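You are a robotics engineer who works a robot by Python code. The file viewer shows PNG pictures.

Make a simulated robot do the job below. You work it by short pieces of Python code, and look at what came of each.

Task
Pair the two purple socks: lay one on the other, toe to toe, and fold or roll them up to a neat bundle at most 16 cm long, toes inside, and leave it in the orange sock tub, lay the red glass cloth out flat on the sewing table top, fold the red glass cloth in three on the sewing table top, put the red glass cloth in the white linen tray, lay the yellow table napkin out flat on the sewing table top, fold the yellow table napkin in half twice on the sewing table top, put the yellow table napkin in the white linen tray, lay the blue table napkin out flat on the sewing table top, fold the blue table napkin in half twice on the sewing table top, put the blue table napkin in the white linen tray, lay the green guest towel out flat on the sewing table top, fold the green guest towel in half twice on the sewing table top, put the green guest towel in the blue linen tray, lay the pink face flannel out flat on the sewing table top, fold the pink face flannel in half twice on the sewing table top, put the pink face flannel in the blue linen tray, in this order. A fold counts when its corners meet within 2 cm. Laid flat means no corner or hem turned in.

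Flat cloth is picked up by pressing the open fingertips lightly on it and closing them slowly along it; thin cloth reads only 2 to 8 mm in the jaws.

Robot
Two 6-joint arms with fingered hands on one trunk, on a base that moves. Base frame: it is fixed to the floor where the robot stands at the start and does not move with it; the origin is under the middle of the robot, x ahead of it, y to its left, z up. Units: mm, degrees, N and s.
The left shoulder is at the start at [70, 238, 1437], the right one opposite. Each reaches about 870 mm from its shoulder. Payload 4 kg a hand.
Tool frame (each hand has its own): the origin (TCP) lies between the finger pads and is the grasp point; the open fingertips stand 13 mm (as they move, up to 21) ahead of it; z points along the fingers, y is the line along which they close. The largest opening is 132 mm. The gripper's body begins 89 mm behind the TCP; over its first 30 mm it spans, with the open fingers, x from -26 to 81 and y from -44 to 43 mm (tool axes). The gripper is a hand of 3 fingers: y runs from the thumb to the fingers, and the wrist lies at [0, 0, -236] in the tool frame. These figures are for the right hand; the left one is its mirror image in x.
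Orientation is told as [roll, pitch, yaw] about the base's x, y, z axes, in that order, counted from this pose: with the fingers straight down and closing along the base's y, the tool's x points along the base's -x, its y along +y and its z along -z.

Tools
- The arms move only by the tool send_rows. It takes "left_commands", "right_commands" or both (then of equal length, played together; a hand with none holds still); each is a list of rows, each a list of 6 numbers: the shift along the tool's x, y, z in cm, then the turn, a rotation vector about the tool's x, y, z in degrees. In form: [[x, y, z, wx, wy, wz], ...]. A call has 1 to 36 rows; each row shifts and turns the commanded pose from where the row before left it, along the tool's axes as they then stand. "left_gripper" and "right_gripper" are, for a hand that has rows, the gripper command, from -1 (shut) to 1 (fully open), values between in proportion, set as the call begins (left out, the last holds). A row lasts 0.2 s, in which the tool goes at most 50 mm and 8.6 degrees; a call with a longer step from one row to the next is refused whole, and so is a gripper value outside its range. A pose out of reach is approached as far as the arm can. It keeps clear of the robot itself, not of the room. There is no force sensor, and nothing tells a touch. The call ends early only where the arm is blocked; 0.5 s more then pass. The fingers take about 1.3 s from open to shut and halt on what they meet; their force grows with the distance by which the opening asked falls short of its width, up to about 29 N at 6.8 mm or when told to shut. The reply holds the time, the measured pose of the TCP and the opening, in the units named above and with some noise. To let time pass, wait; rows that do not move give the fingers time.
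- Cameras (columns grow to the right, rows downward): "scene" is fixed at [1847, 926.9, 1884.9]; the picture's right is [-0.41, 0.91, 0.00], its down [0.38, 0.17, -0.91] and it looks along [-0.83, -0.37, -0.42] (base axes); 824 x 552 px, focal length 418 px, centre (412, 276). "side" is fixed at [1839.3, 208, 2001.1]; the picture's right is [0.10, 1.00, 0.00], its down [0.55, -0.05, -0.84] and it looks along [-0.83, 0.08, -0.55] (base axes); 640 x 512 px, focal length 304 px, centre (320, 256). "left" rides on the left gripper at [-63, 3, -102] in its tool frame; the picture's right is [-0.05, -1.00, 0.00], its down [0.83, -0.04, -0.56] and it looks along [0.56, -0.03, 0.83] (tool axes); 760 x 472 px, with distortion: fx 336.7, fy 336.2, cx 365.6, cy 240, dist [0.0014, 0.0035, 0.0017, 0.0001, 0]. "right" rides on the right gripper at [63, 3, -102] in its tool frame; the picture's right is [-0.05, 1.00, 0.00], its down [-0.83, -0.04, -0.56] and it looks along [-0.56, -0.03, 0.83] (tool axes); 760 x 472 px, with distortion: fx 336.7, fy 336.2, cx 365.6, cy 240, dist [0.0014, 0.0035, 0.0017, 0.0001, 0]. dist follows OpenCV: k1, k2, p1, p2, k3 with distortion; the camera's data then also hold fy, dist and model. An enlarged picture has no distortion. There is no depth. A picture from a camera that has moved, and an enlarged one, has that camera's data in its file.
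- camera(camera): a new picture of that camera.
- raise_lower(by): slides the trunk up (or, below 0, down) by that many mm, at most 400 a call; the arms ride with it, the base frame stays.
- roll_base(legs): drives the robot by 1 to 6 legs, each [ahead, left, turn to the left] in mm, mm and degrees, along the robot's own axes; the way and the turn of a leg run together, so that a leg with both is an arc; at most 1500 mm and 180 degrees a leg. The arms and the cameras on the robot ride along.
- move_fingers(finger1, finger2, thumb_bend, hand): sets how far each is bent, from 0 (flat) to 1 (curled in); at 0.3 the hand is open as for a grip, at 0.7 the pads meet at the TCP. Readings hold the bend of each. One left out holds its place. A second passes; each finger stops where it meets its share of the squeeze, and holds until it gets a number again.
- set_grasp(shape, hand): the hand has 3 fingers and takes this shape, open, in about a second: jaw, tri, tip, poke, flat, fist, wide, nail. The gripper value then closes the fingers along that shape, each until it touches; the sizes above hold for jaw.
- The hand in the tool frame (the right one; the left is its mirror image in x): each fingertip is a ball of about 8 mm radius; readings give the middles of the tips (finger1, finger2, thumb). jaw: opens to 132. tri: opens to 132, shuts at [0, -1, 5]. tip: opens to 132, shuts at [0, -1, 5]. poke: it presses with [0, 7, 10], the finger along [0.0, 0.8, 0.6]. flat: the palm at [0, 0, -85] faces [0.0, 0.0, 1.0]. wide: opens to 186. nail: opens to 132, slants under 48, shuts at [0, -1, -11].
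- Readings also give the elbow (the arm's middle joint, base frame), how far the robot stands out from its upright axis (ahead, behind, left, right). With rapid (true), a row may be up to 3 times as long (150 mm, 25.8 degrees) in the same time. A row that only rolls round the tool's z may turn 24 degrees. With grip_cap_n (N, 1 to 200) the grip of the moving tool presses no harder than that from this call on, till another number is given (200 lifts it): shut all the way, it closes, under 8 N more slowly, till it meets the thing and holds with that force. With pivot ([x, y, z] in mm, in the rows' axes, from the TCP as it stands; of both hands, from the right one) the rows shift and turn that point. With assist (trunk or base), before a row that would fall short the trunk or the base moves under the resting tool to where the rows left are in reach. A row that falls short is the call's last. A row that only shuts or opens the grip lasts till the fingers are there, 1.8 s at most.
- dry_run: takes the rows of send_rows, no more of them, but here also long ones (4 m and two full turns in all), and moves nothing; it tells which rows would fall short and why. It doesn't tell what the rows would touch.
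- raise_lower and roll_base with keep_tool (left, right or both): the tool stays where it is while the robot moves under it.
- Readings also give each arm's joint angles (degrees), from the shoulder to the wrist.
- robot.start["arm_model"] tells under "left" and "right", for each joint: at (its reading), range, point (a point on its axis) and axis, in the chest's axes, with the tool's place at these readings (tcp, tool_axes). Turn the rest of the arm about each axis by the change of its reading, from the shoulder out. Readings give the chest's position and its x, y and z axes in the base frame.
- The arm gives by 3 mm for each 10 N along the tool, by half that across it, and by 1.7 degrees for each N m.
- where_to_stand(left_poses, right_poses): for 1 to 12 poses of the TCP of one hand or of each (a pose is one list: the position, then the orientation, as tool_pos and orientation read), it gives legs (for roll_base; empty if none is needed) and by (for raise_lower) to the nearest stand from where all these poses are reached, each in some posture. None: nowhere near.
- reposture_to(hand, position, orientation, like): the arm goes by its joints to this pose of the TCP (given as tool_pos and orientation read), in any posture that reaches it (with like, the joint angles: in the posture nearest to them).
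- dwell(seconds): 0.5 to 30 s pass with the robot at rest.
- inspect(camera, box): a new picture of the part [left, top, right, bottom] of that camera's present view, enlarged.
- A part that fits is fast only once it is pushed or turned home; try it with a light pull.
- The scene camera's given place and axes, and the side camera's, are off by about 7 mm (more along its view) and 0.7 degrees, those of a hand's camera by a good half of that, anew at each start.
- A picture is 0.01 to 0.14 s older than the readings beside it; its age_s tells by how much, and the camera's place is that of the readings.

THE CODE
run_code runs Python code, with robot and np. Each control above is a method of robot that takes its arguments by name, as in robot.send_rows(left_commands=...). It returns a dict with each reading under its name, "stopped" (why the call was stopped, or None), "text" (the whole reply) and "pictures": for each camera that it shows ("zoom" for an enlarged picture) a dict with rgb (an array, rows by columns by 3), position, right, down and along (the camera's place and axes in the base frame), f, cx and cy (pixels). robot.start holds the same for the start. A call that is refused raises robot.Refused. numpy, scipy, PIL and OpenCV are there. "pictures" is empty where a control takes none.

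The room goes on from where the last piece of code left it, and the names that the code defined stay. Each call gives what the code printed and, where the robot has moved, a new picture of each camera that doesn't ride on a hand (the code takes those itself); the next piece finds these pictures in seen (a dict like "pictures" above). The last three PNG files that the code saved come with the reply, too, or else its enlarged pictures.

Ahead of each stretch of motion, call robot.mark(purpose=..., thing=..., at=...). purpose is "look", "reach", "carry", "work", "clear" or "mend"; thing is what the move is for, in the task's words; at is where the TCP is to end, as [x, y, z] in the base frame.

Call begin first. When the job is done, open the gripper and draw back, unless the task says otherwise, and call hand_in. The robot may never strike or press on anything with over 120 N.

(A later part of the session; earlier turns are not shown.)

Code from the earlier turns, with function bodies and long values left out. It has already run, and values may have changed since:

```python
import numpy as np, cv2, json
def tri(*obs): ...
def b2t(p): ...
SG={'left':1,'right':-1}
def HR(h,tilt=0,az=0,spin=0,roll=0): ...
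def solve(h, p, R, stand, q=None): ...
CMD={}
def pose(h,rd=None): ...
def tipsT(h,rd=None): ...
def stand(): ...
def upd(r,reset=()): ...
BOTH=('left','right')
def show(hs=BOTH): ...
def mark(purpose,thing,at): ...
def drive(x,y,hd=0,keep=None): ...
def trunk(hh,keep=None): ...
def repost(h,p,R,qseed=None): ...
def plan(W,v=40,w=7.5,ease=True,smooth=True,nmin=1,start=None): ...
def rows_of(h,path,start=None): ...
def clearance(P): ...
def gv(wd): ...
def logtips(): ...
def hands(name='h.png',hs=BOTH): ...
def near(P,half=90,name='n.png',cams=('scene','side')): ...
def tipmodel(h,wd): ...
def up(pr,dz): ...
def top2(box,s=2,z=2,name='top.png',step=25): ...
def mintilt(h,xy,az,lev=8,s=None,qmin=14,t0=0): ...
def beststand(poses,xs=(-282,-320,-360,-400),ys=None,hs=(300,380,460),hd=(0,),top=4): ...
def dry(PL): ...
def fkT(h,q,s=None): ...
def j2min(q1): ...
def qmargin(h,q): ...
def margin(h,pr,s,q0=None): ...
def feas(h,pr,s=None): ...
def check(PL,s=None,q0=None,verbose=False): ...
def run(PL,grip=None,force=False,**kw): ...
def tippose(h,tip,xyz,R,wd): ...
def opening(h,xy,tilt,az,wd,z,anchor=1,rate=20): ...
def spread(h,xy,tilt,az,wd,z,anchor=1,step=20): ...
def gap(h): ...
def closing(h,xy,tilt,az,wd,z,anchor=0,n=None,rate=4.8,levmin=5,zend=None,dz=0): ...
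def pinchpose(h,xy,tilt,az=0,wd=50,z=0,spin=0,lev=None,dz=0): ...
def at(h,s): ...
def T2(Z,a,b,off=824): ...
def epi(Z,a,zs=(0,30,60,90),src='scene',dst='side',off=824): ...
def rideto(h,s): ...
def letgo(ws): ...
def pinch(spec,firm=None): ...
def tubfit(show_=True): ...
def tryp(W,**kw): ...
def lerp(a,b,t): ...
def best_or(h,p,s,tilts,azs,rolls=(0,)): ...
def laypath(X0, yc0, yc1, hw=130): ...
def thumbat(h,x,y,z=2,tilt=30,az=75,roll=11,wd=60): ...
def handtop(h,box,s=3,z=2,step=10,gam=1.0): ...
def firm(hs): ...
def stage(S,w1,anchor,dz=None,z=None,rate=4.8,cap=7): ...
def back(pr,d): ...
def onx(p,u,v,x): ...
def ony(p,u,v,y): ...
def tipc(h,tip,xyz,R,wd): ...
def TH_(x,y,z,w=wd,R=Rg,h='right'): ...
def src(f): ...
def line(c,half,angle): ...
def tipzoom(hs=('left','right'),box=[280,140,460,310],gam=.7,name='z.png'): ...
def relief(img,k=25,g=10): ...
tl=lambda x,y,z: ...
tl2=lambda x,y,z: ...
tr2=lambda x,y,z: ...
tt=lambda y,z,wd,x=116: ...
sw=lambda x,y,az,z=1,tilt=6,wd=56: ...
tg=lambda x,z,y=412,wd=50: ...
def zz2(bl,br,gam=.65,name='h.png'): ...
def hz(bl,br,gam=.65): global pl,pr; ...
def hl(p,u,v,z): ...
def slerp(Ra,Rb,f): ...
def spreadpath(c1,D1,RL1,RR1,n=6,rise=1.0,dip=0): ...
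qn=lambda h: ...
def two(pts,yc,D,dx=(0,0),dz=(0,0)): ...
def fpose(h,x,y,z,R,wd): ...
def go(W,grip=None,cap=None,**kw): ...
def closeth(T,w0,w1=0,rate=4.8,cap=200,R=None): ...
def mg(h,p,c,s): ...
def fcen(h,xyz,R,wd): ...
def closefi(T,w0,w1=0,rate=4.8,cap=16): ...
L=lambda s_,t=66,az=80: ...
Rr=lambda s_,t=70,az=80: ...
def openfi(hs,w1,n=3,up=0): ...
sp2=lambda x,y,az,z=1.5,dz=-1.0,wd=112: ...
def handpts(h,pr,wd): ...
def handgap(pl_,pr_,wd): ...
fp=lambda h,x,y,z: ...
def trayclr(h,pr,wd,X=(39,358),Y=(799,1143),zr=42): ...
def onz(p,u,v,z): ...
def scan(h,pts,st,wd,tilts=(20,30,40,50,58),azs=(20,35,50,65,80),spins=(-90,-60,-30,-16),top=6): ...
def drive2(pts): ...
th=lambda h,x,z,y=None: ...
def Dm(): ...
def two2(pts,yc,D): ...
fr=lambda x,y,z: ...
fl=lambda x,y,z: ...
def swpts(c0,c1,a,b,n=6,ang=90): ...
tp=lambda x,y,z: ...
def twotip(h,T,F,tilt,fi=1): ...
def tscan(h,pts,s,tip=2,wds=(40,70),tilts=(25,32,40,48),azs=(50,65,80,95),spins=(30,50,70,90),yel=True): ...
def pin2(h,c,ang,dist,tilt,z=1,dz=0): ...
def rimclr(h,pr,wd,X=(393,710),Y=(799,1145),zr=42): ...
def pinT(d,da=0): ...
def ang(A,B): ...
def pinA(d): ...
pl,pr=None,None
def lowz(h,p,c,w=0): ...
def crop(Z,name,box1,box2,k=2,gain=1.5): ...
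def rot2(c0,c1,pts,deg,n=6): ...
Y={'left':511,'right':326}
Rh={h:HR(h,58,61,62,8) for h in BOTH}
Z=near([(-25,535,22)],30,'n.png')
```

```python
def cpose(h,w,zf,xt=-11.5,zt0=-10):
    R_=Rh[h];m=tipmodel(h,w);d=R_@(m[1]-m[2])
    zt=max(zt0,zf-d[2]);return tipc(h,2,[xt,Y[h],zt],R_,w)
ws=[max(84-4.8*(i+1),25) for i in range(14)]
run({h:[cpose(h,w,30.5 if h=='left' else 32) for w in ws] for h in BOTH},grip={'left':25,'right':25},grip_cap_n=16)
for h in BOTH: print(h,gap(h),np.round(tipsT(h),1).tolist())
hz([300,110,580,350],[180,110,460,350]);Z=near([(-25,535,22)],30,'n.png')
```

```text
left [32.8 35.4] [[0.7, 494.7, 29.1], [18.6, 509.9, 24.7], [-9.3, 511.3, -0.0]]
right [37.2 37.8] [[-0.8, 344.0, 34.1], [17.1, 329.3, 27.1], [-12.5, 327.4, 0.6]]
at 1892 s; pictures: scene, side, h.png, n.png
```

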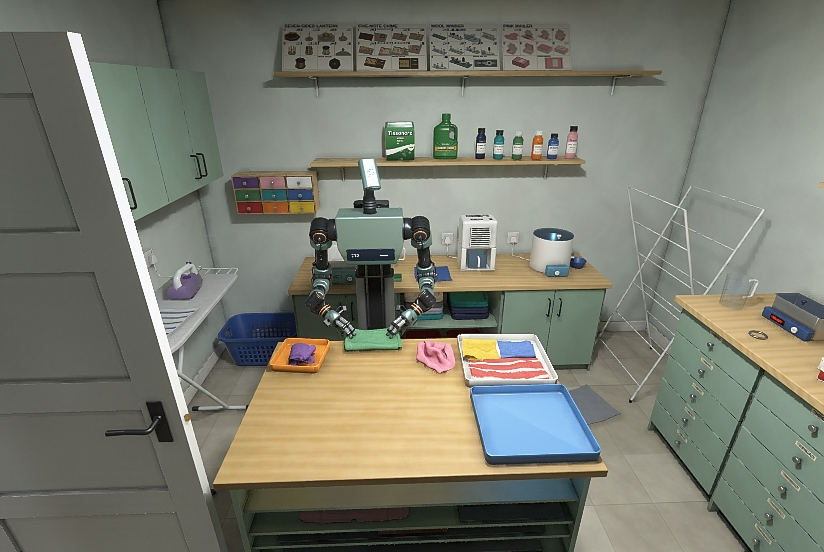

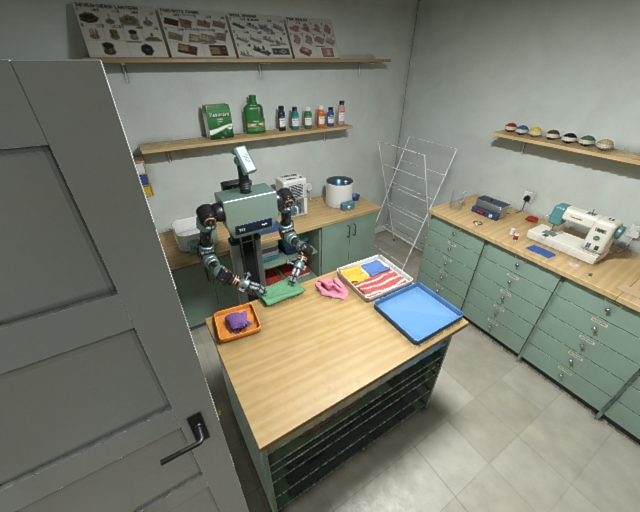

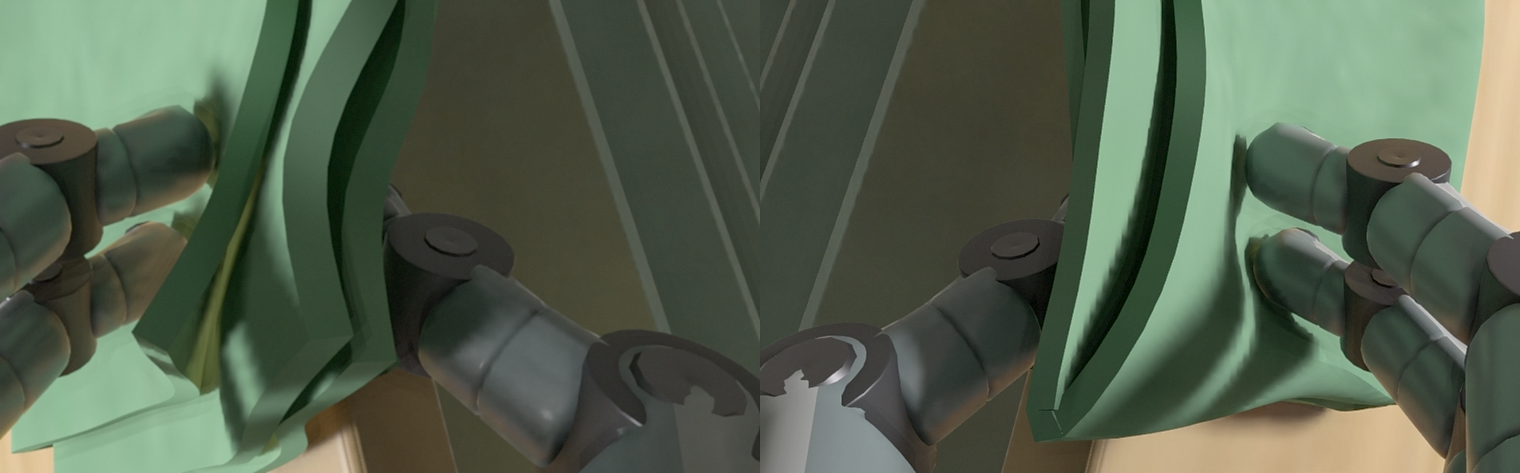

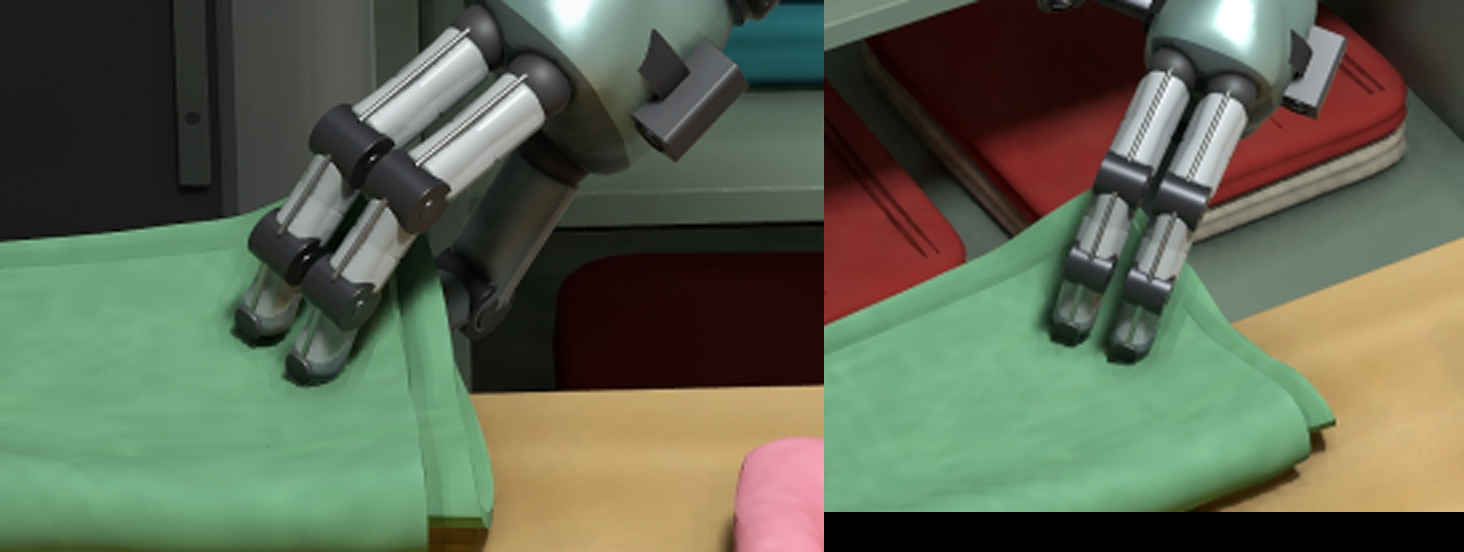

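```python
mark('carry','green guest towel',[480,880,55])
run({h:[(CMD[h][0]+[0,0,2*i],CMD[h][1]) for i in (1,2,3)] for h in BOTH},grip={'left':0,'right':0},grip_cap_n=16)
print({h:gap(h) for h in BOTH},{h:np.round(CMD[h][0],1) for h in BOTH})
D=CMD['left'][0][1]-CMD['right'][0][1];yc=(CMD['left'][0][1]+CMD['right'][0][1])/2
W=two([(10,55,(58,61,56,8)),(45,110,(59,61,44,7)),(110,175,(60,60,34,6)),(170,215,(60,60,30,6))],yc,D-1)
go(W,v=[14,20,24,24])
print({h:gap(h) for h in BOTH},D,Dm())
Z=near([(170,320,90),(170,520,220)],50,'n.png');hands('h.png',BOTH)
```

```text
{'left': array([24.3, 25.6]), 'right': array([24.5, 25.6])} {'left': array([ -1.8, 508.9,  25.9]), 'right': array([ -1.8, 328.1,  27.4])}
{'left': array([23.4, 23.7]), 'right': array([23.1, 24.5])} 180.71145142820205 180.74913969386415
at 1897 s; pictures: scene, side, n.png, h.png
```

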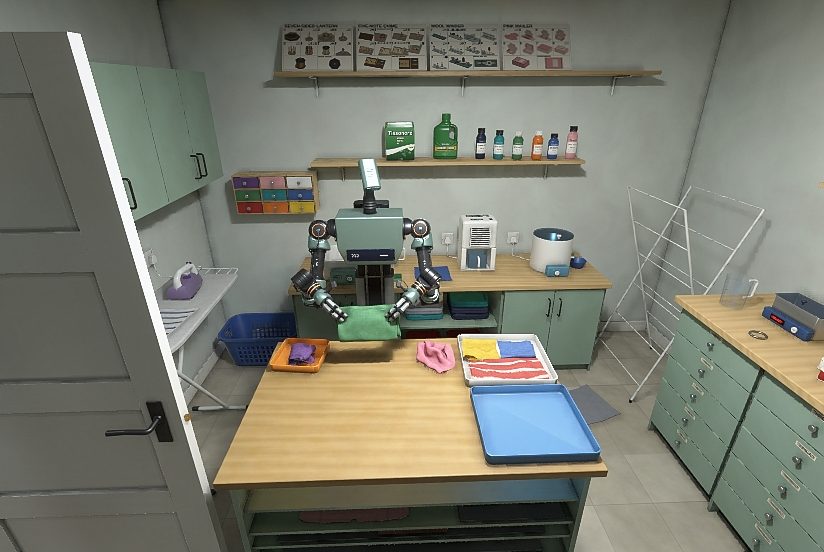

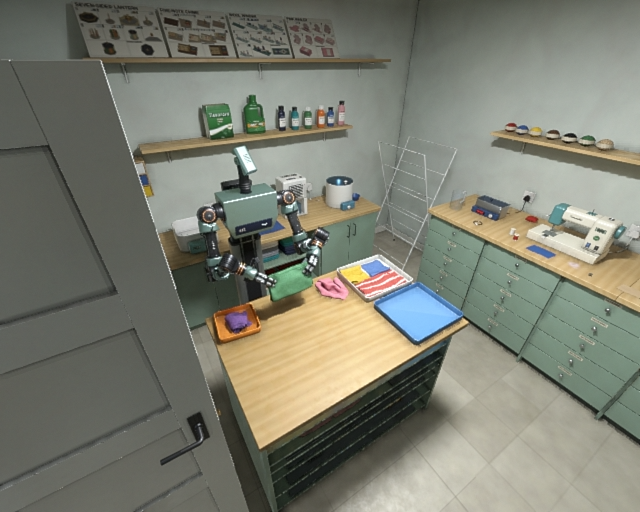

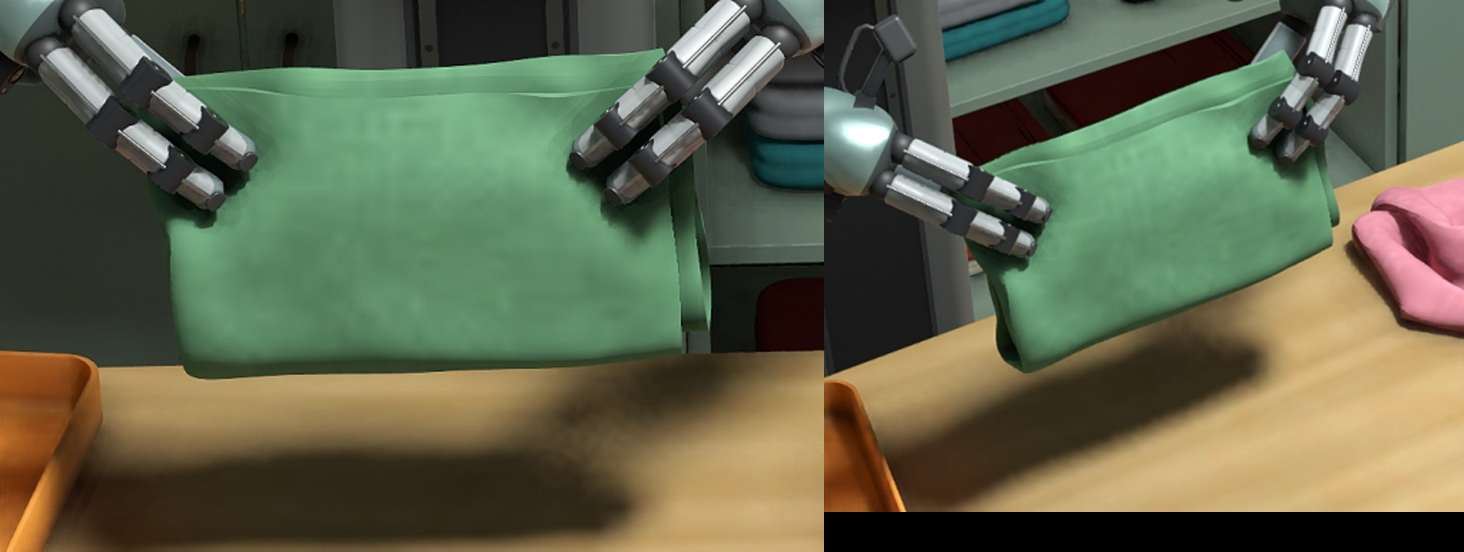

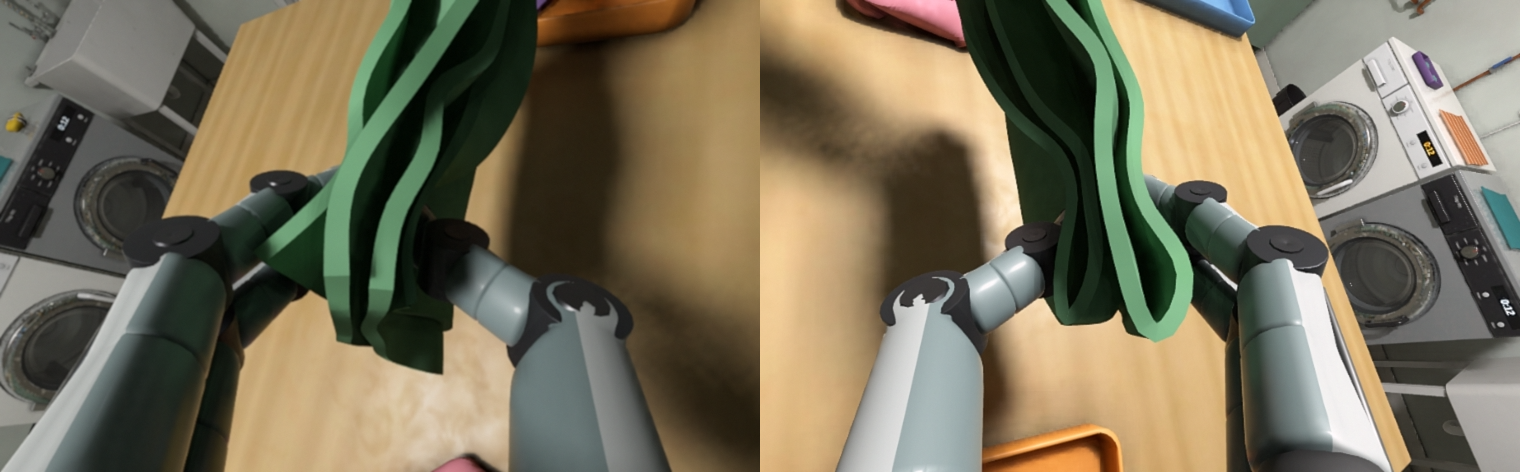

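```python
drive(-292,972,0)
for h in BOTH: CMD[h]=pose(h)
print(np.round(stand(),1),{h:np.round(CMD[h][0]) for h in BOTH},{h:gap(h) for h in BOTH})
s=stand()
for x,z,c in ((400,200,(59,56,38,5)),(490,150,(56,52,48,4)),(495,110,(55,51,52,4)),(485,75,(55,50,56,4)),(478,52,(55,50,60,4)),(478,46,(55,50,62,4))):
    print((x,z),mg('left',(x,1061,z),c,s),mg('right',(x,881,z),c,s),rimclr('left',(np.array([x,1061,z],float),HR('left',*c)),8),rimclr('right',(np.array([x,881,z],float),HR('right',*c)),8))
```

```text
[-290.7  969.4    0.2  418.2] {'left': array([ 268., 1064.,  214.]), 'right': array([267., 885., 215.])} {'left': array([23.4, 23.7]), 'right': array([23. , 24.5])}
(400, 200) 34 34 (138.2, 181.2) (138.2, 181.2)
(490, 150) 23 24 (97.1, 130.1) (97.1, 130.1)
(495, 110) 19 20 (62.9, 89.7) (62.9, 89.7)
(485, 75) 19 20 (29.7, 54.3) (29.7, 54.3)
(478, 52) 19 19 (14.1, 31.0) (14.1, 31.0)
(478, 46) 18 18 (12.7, 24.8) (12.7, 24.8)
at 1900 s; pictures: scene, side
```

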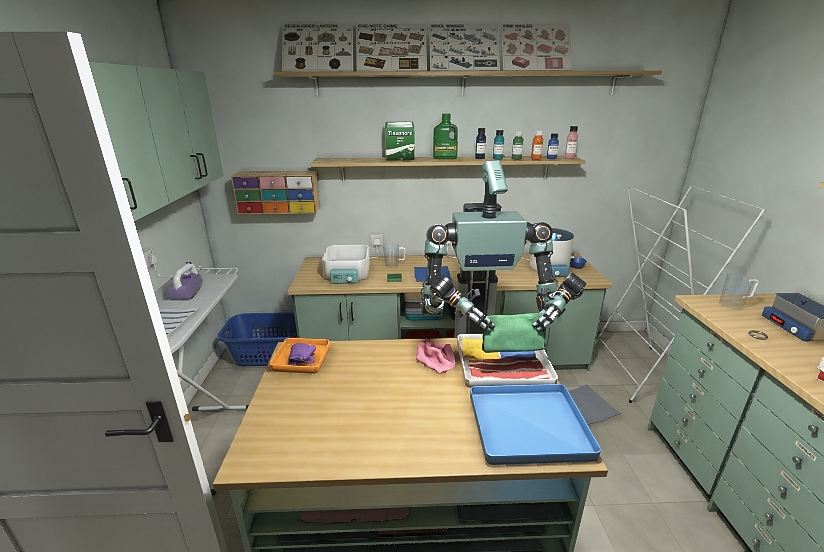

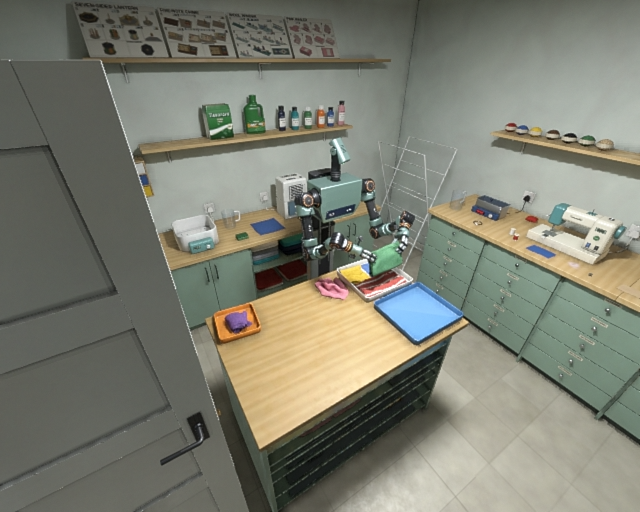

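```python
yc=971
go(two([(400,200,(59,56,42,5)),(490,150,(56,52,56,4)),(503,125,(55,49,62,4))],yc,D-1),v=[28,24,14])
print({h:gap(h) for h in BOTH},Dm())
Z=near([(500,880,0),(560,1070,130)],60,'n.png');hands('h.png',BOTH)
```

```text
{'left': array([23.4, 23.7]), 'right': array([23.9, 25.1])} 176.02018725981236
at 1903 s; pictures: scene, side, n.png, h.png
```

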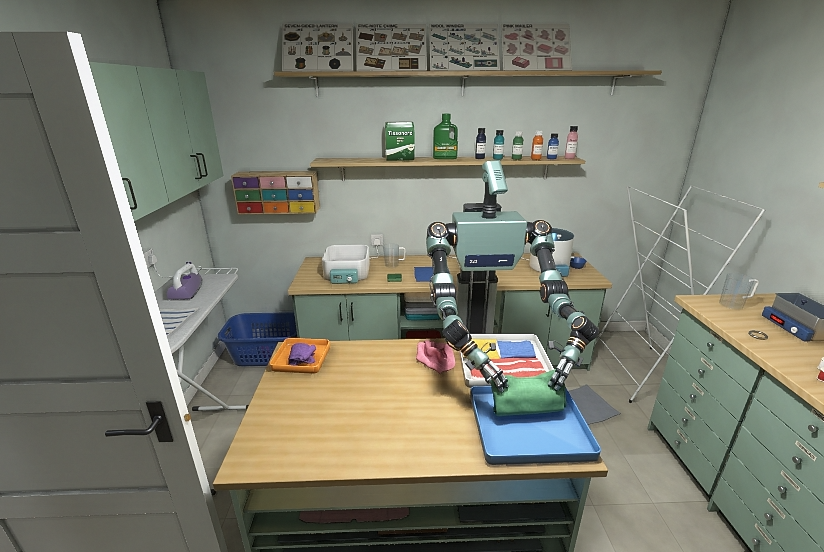

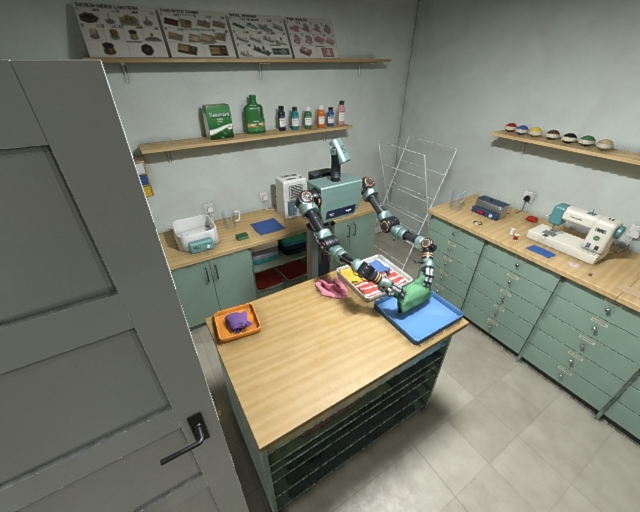

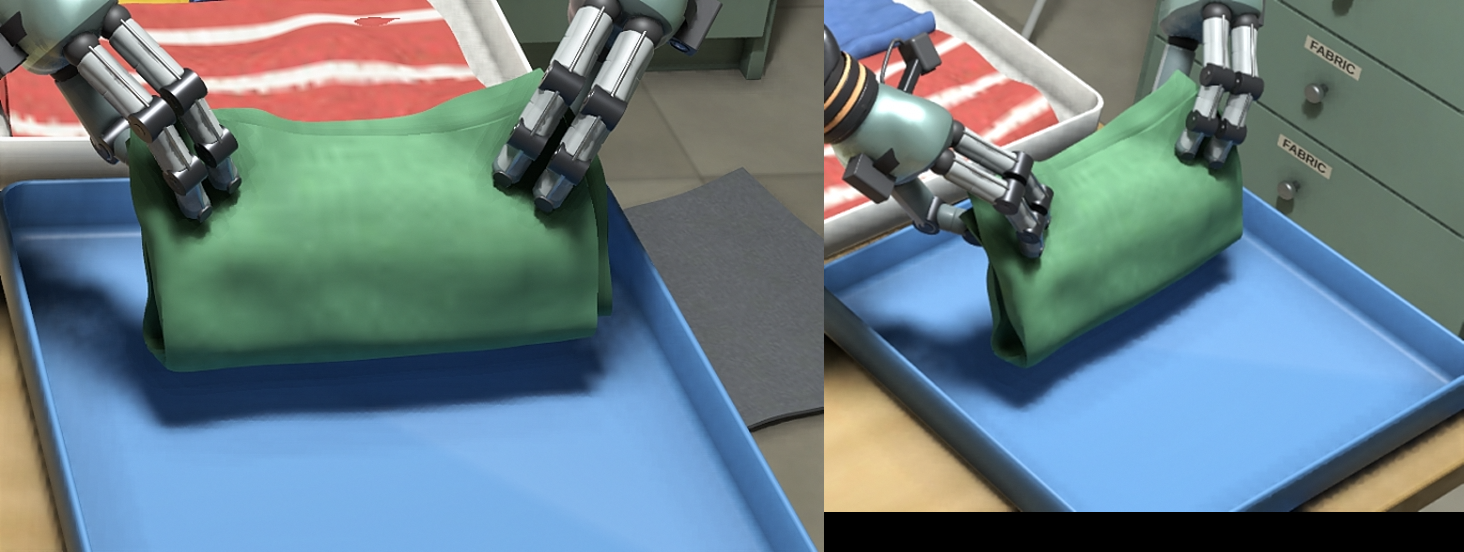

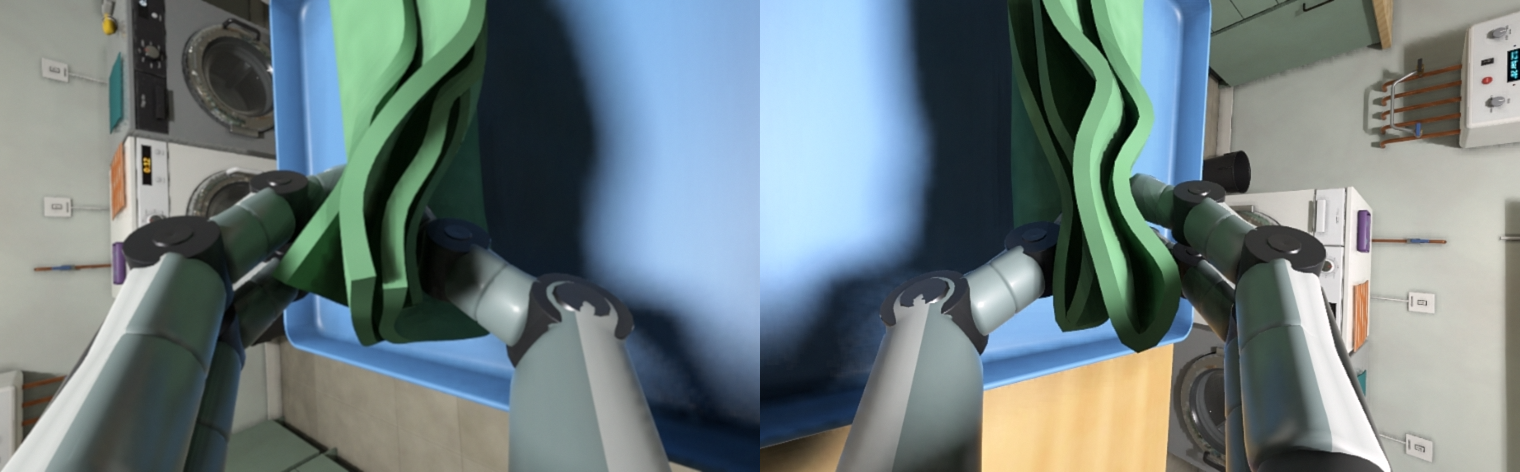

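```python
print(T2(Z,(597,334),(1243,236)));print(T2(Z,(172,369),(1028,365)))
s=stand()
for x,z,c in ((500,105,(55,49,62,4)),(482,85,(55,51,62,4)),(462,65,(55,54,62,4)),(450,52,(55,56,62,4)),(450,52,(52,50,62,4))):
    print((x,z),mg('left',(x,1061,z),c,s),rimclr('left',(np.array([x,1061,z],float),HR('left',*c)),8),rimclr('left',(np.array([x,1061,z],float),HR('left',*c)),30))
print(np.round(handpts('left',(np.array([455,1061,52.]),HR('left',55,55,62,4)),8)[14:]))
```

```text
(array([ 534. , 1093.8,   47.4]), [0.5, 0.5])
(array([545.3, 866.7,  42.8]), [0.4, 0.4])
(500, 105) 19 (61.3, 83.8) (56.4, 75.6)
(482, 85) 21 (35.2, 63.8) (30.3, 55.6)
(462, 65) 23 (8.2, 43.8) (3.3, 35.6)
(450, 52) 23 (-7.6, 30.8) (-10.0, 22.6)
(450, 52) 28 (-7.3, 31.0) (-10.0, 23.0)
[[ 449. 1061.   40.]
 [ 440. 1068.   41.]
 [ 431. 1075.   41.]
 [ 417. 1087.   41.]
 [ 403. 1098.   42.]
 [ 396. 1111.   60.]
 [ 390. 1125.   79.]]
at 1903 s; pictures: none, as the robot has not moved
```

```python
pts=[(511,102,(55,46,62,4)),(506,86,(55,47,62,4)),(486,76,(55,50,60,4)),(476,63,(55,52,56,4)),(474,50,(55,53,52,4))]
cl=[rimclr('left',(np.array([x,1061,z],float),HR('left',*c)),8)[0] for x,z,c in pts];print(cl,[mg('left',(x,1061,z),c,s) for x,z,c in pts])
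assert min(cl)>5
go(two(pts,yc,D-2),v=[12,10,10,9,8])
print({h:gap(h) for h in BOTH},Dm())
Z=near([(470,880,0),(580,1070,60)],60,'n.png');hands('h.png',BOTH)
```

```text
[62.3, 51.6, 31.6, 16.4, 9.8] [17, 16, 19, 19, 17]
{'left': array([22.6, 23.7]), 'right': array([25.3, 27.2])} 180.4444833583184
at 1906 s; pictures: scene, side, n.png, h.png
```

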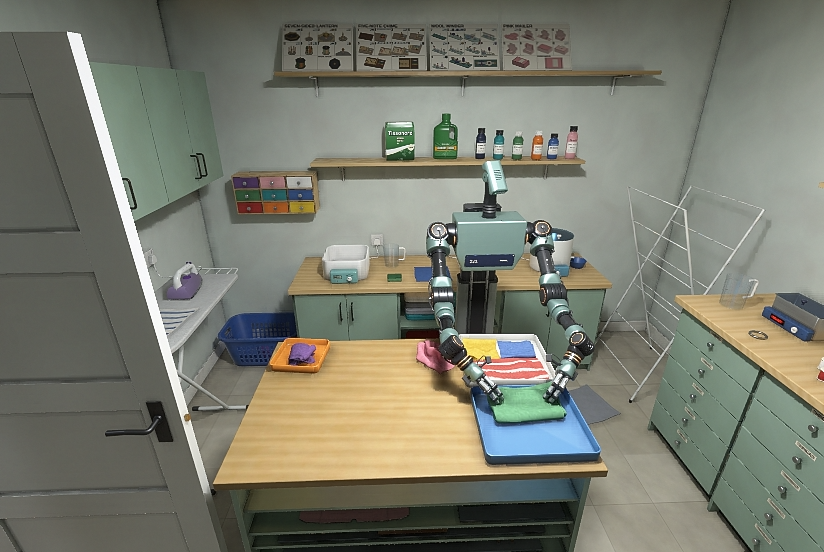

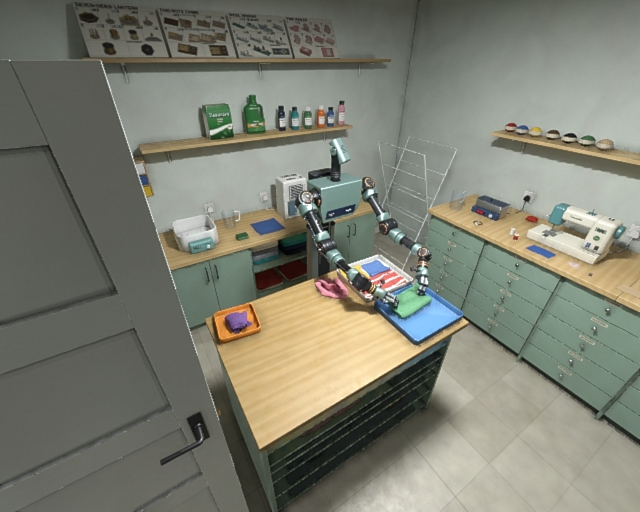

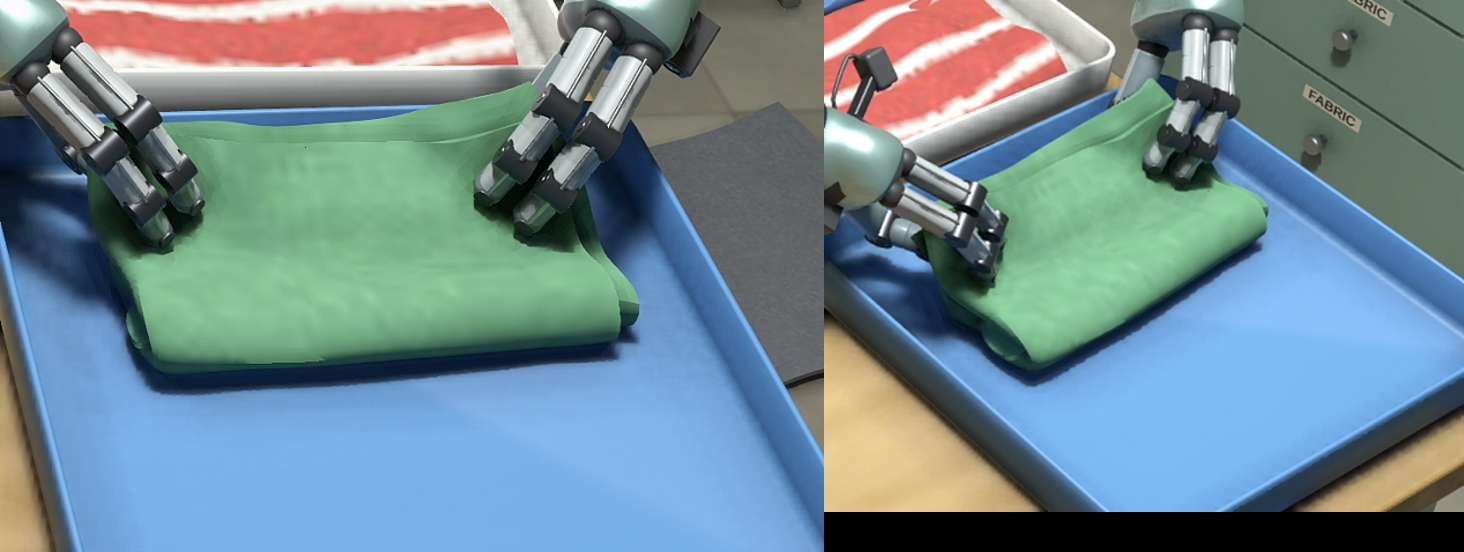

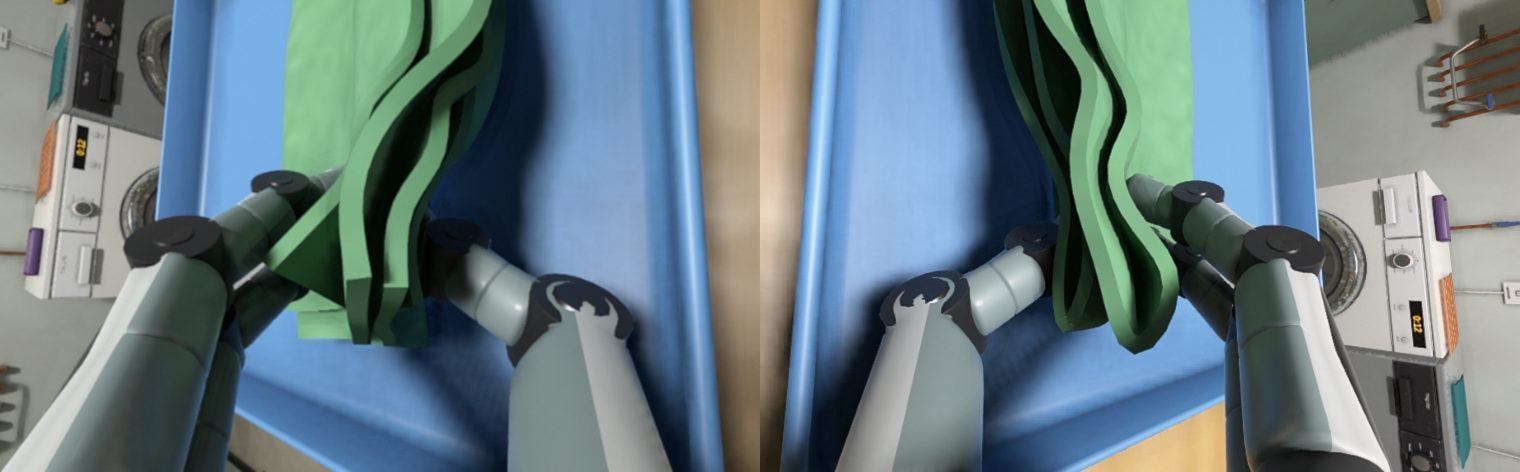

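```python
c=(54,47,52,4)
print(mg('left',(497,1061,45),c,s))
go(two([(497,45,c)],yc,D-2),v=8)
mark('clear','green guest towel',[470,840,110])
TH_={h:CMD[h][0]+CMD[h][1]@tipmodel(h,8)[2] for h in BOTH}
run({h:[tipc(h,2,TH_[h],CMD[h][1],w) for w in (20,30,34)] for h in BOTH},grip={'left':34,'right':34})
W={h:[(CMD[h][0]+[-8,SG[h]*14,3],CMD[h][1]),(CMD[h][0]+[-18,SG[h]*30,12],HR(h,52,48,46,4)),(CMD[h][0]+[-30,SG[h]*38,50],HR(h,52,48,30,2))] for h in BOTH}
cl={h:[rimclr(h,w,34)[0] for w in W[h]] for h in BOTH};print(cl)
assert min(min(v) for v in cl.values())>3
go(W,v=[9,11,20])
top2((380,720,790,1160),2.2,22,'top.png',25);hands('h.png',BOTH)
```

```text
12
{'left': [27.4, 21.8, 57.3], 'right': [27.4, 21.8, 56.8]}
at 1911 s; pictures: scene, side, top.png, h.png
```

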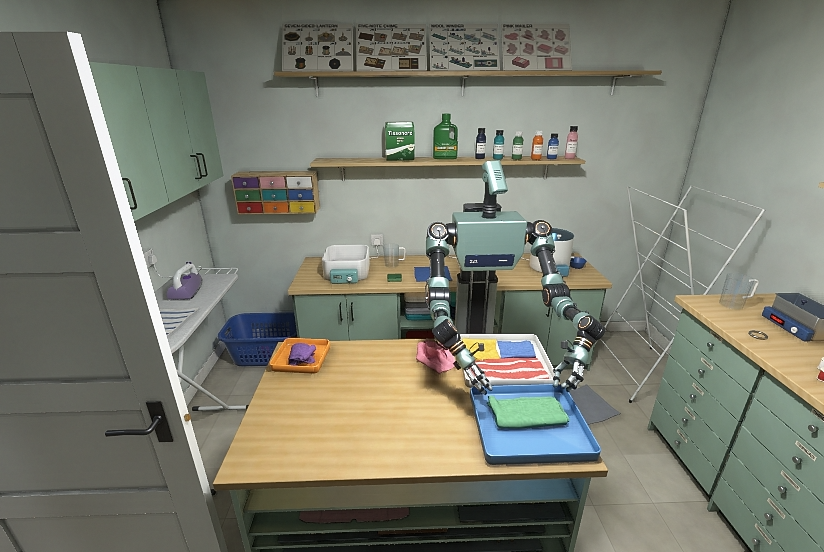

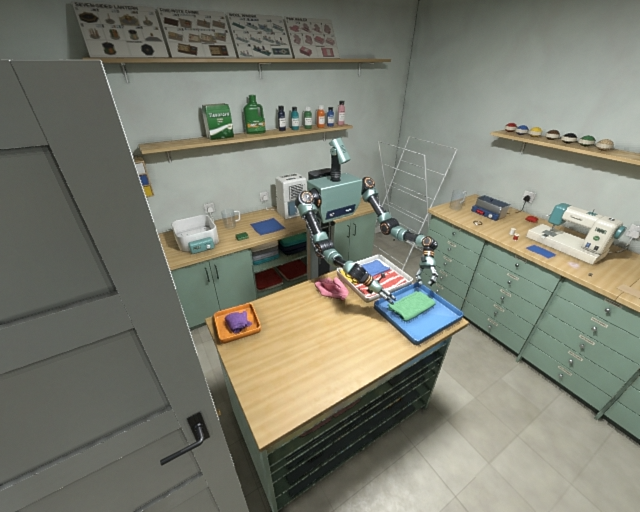

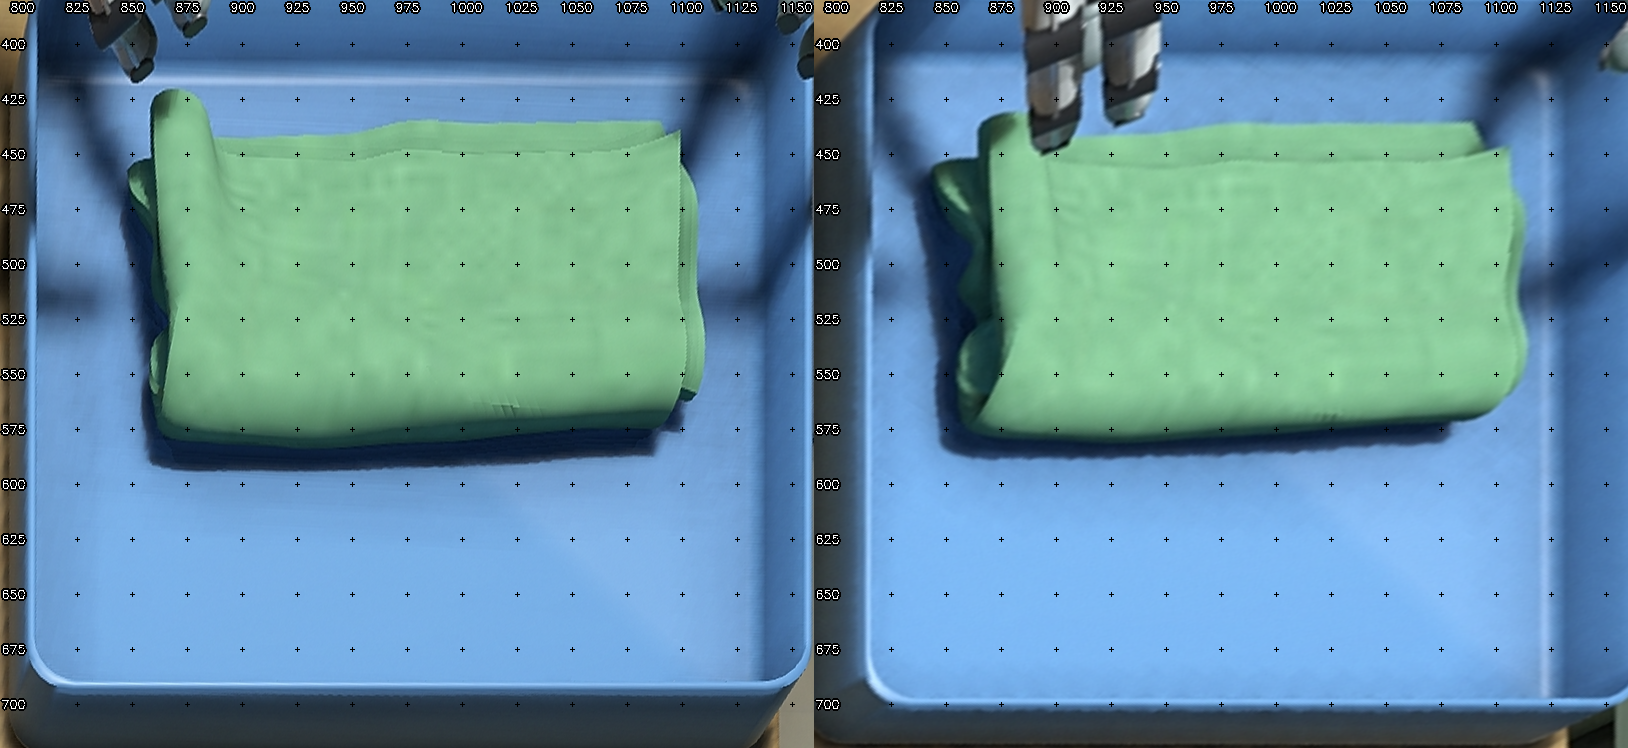

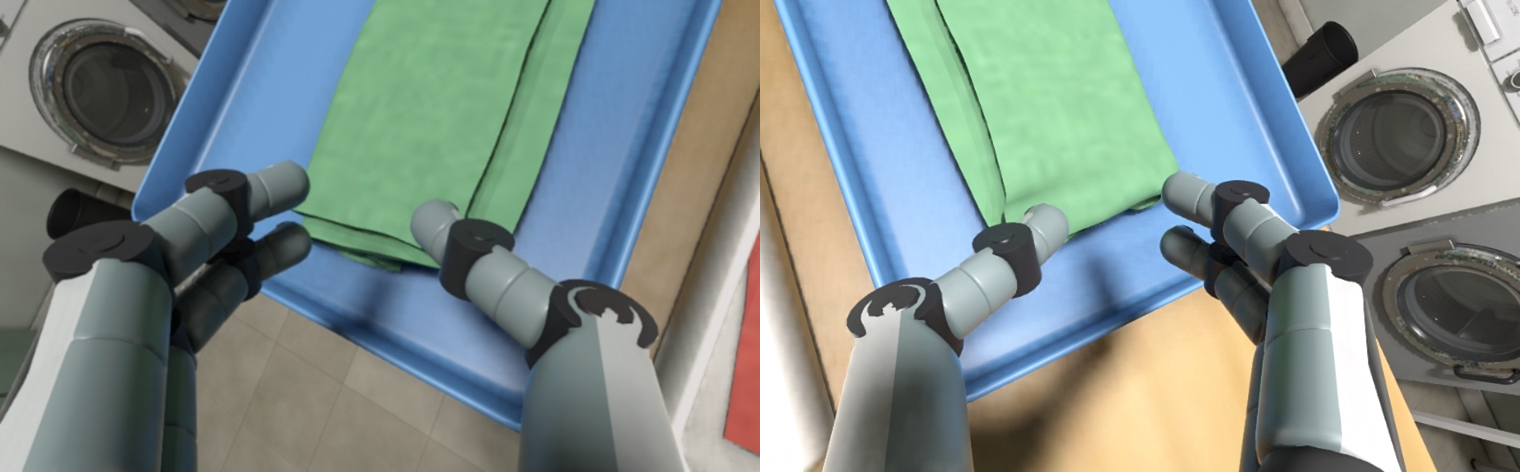

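```python
Z=near([(455,1092,20)],40,'n.png');Z2=near([(455,865,25)],40,'n2.png')
hz([290,130,590,330],[170,130,470,330])
```

```text
at 1911 s; pictures: n.png, n2.png, h.png
```

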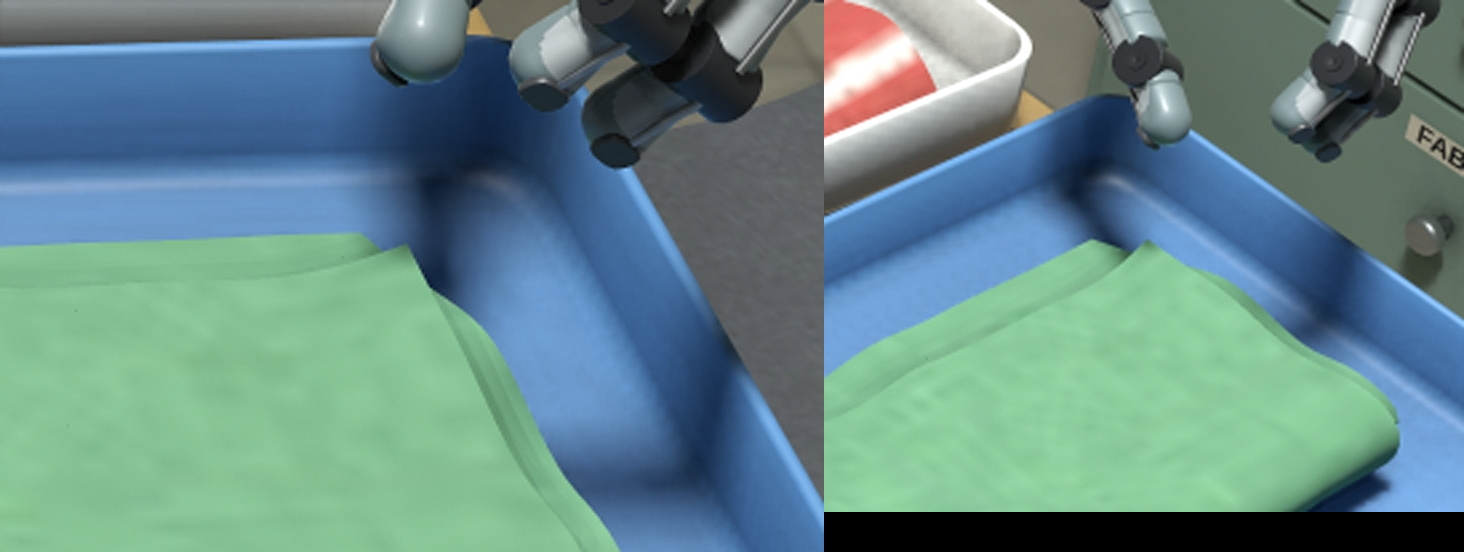

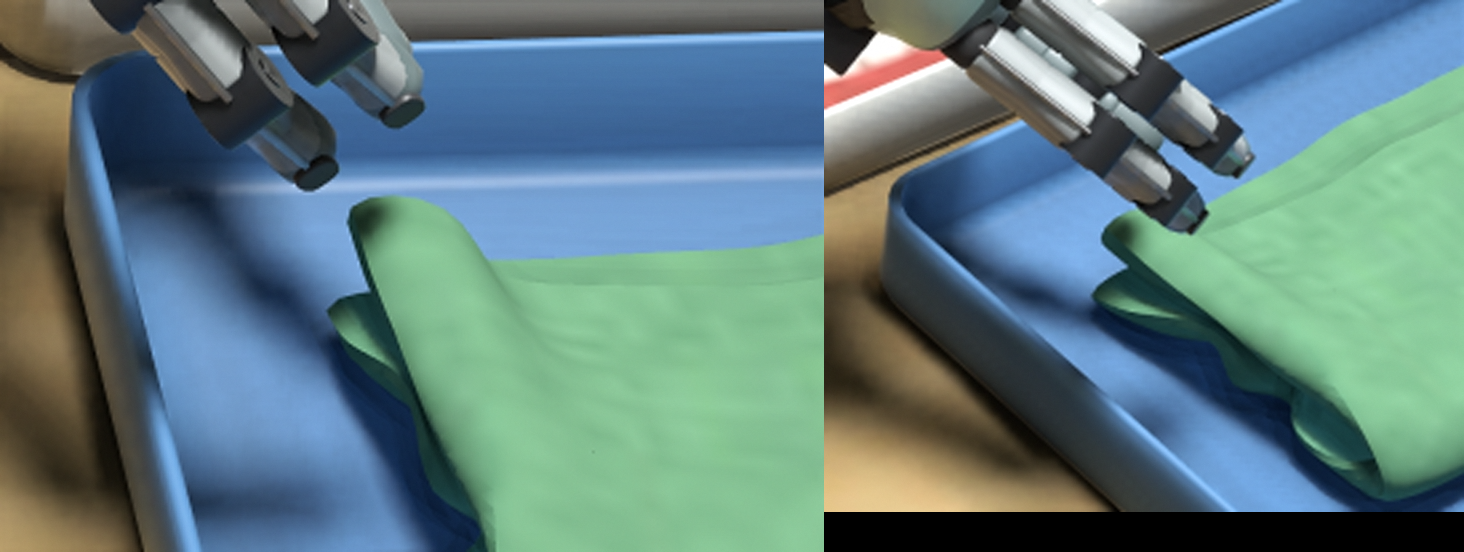

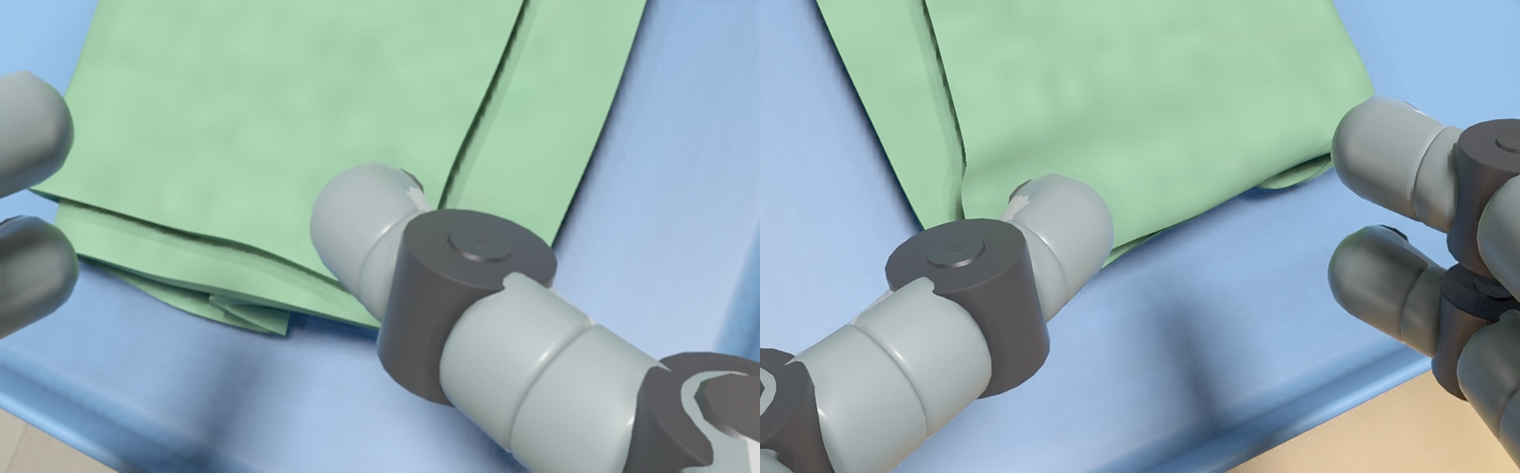

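```python
hz([300,215,460,315],[250,170,410,270])
for uv in ((475,385),(330,340),(200,300),(600,330)):
    print(uv,[np.round(onz(pl,*uv,z)) for z in (6,14,22)])
print(T2(Z,(408,246),(1147,241)),T2(Z,(361,234),(1094,240)))
```

```text
(475, 385) [array([ 486., 1116.,    6.]), array([ 483., 1115.,   14.]), array([ 481., 1115.,   22.])]
(330, 340) [array([ 507., 1118.,    6.]), array([ 504., 1117.,   14.]), array([ 500., 1117.,   22.])]
(200, 300) [array([ 528., 1120.,    6.]), array([ 523., 1119.,   14.]), array([ 519., 1119.,   22.])]
(600, 330) [array([ 473., 1103.,    6.]), array([ 471., 1103.,   14.]), array([ 469., 1103.,   22.])]
(array([ 456.7, 1091.1,   35.6]), [0.7, 0.7]) (array([ 436.5, 1089.4,   22.1]), [0.5, 0.5])
at 1911 s; pictures: h.png
```

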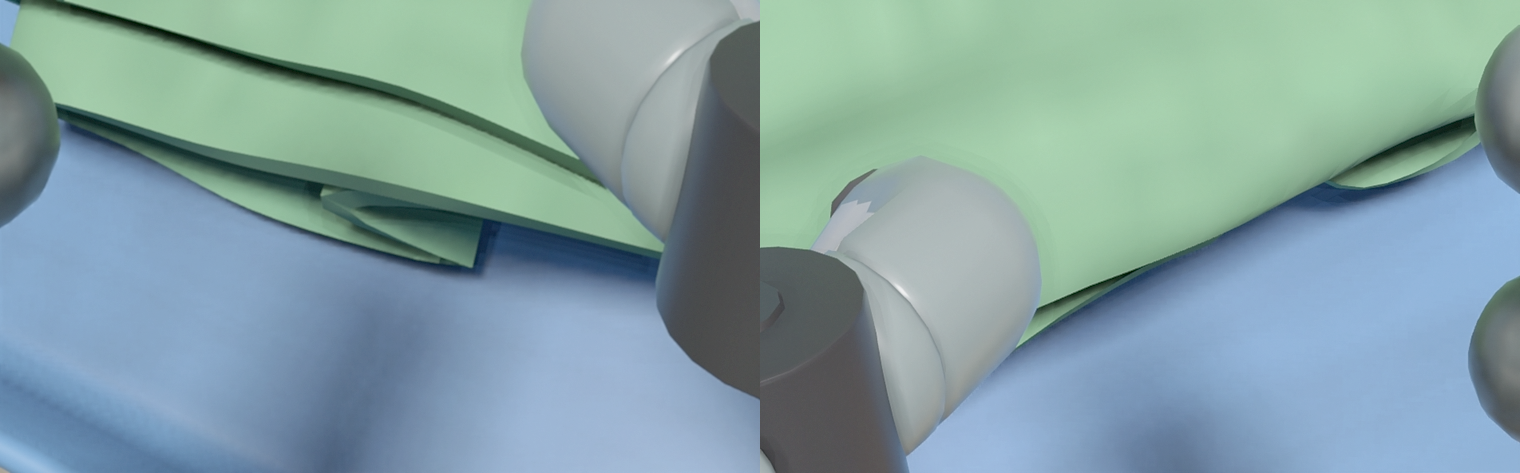

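```python
pl_old=pl
print(pl.keys() if hasattr(pl,'keys') else type(pl));print(np.round(b2t(pl['position'])) if 'position' in pl else '')
mark('mend','green guest towel',[490,1116,14])
s=stand()
c=(52,52,-10,0);p=(462,1150,78)
print(mg('left',p,c,s),rimclr('left',(np.array(p,float),HR('left',*c)),20))
go({'left':[(np.array([460,1125,95.]),HR('left',52,50,10)),(np.array(p,float),HR('left',*c))]},grip={'left':20},v=22)
hands('h.png',['left'])
```

```text
dict_keys(['position', 'right', 'down', 'along', 'f', 'cx', 'cy', 'age_s', 'rgb'])
[ 408. 1332. -643.]
21 (16.3, 54.1)
at 1913 s; pictures: scene, side, h.png
```

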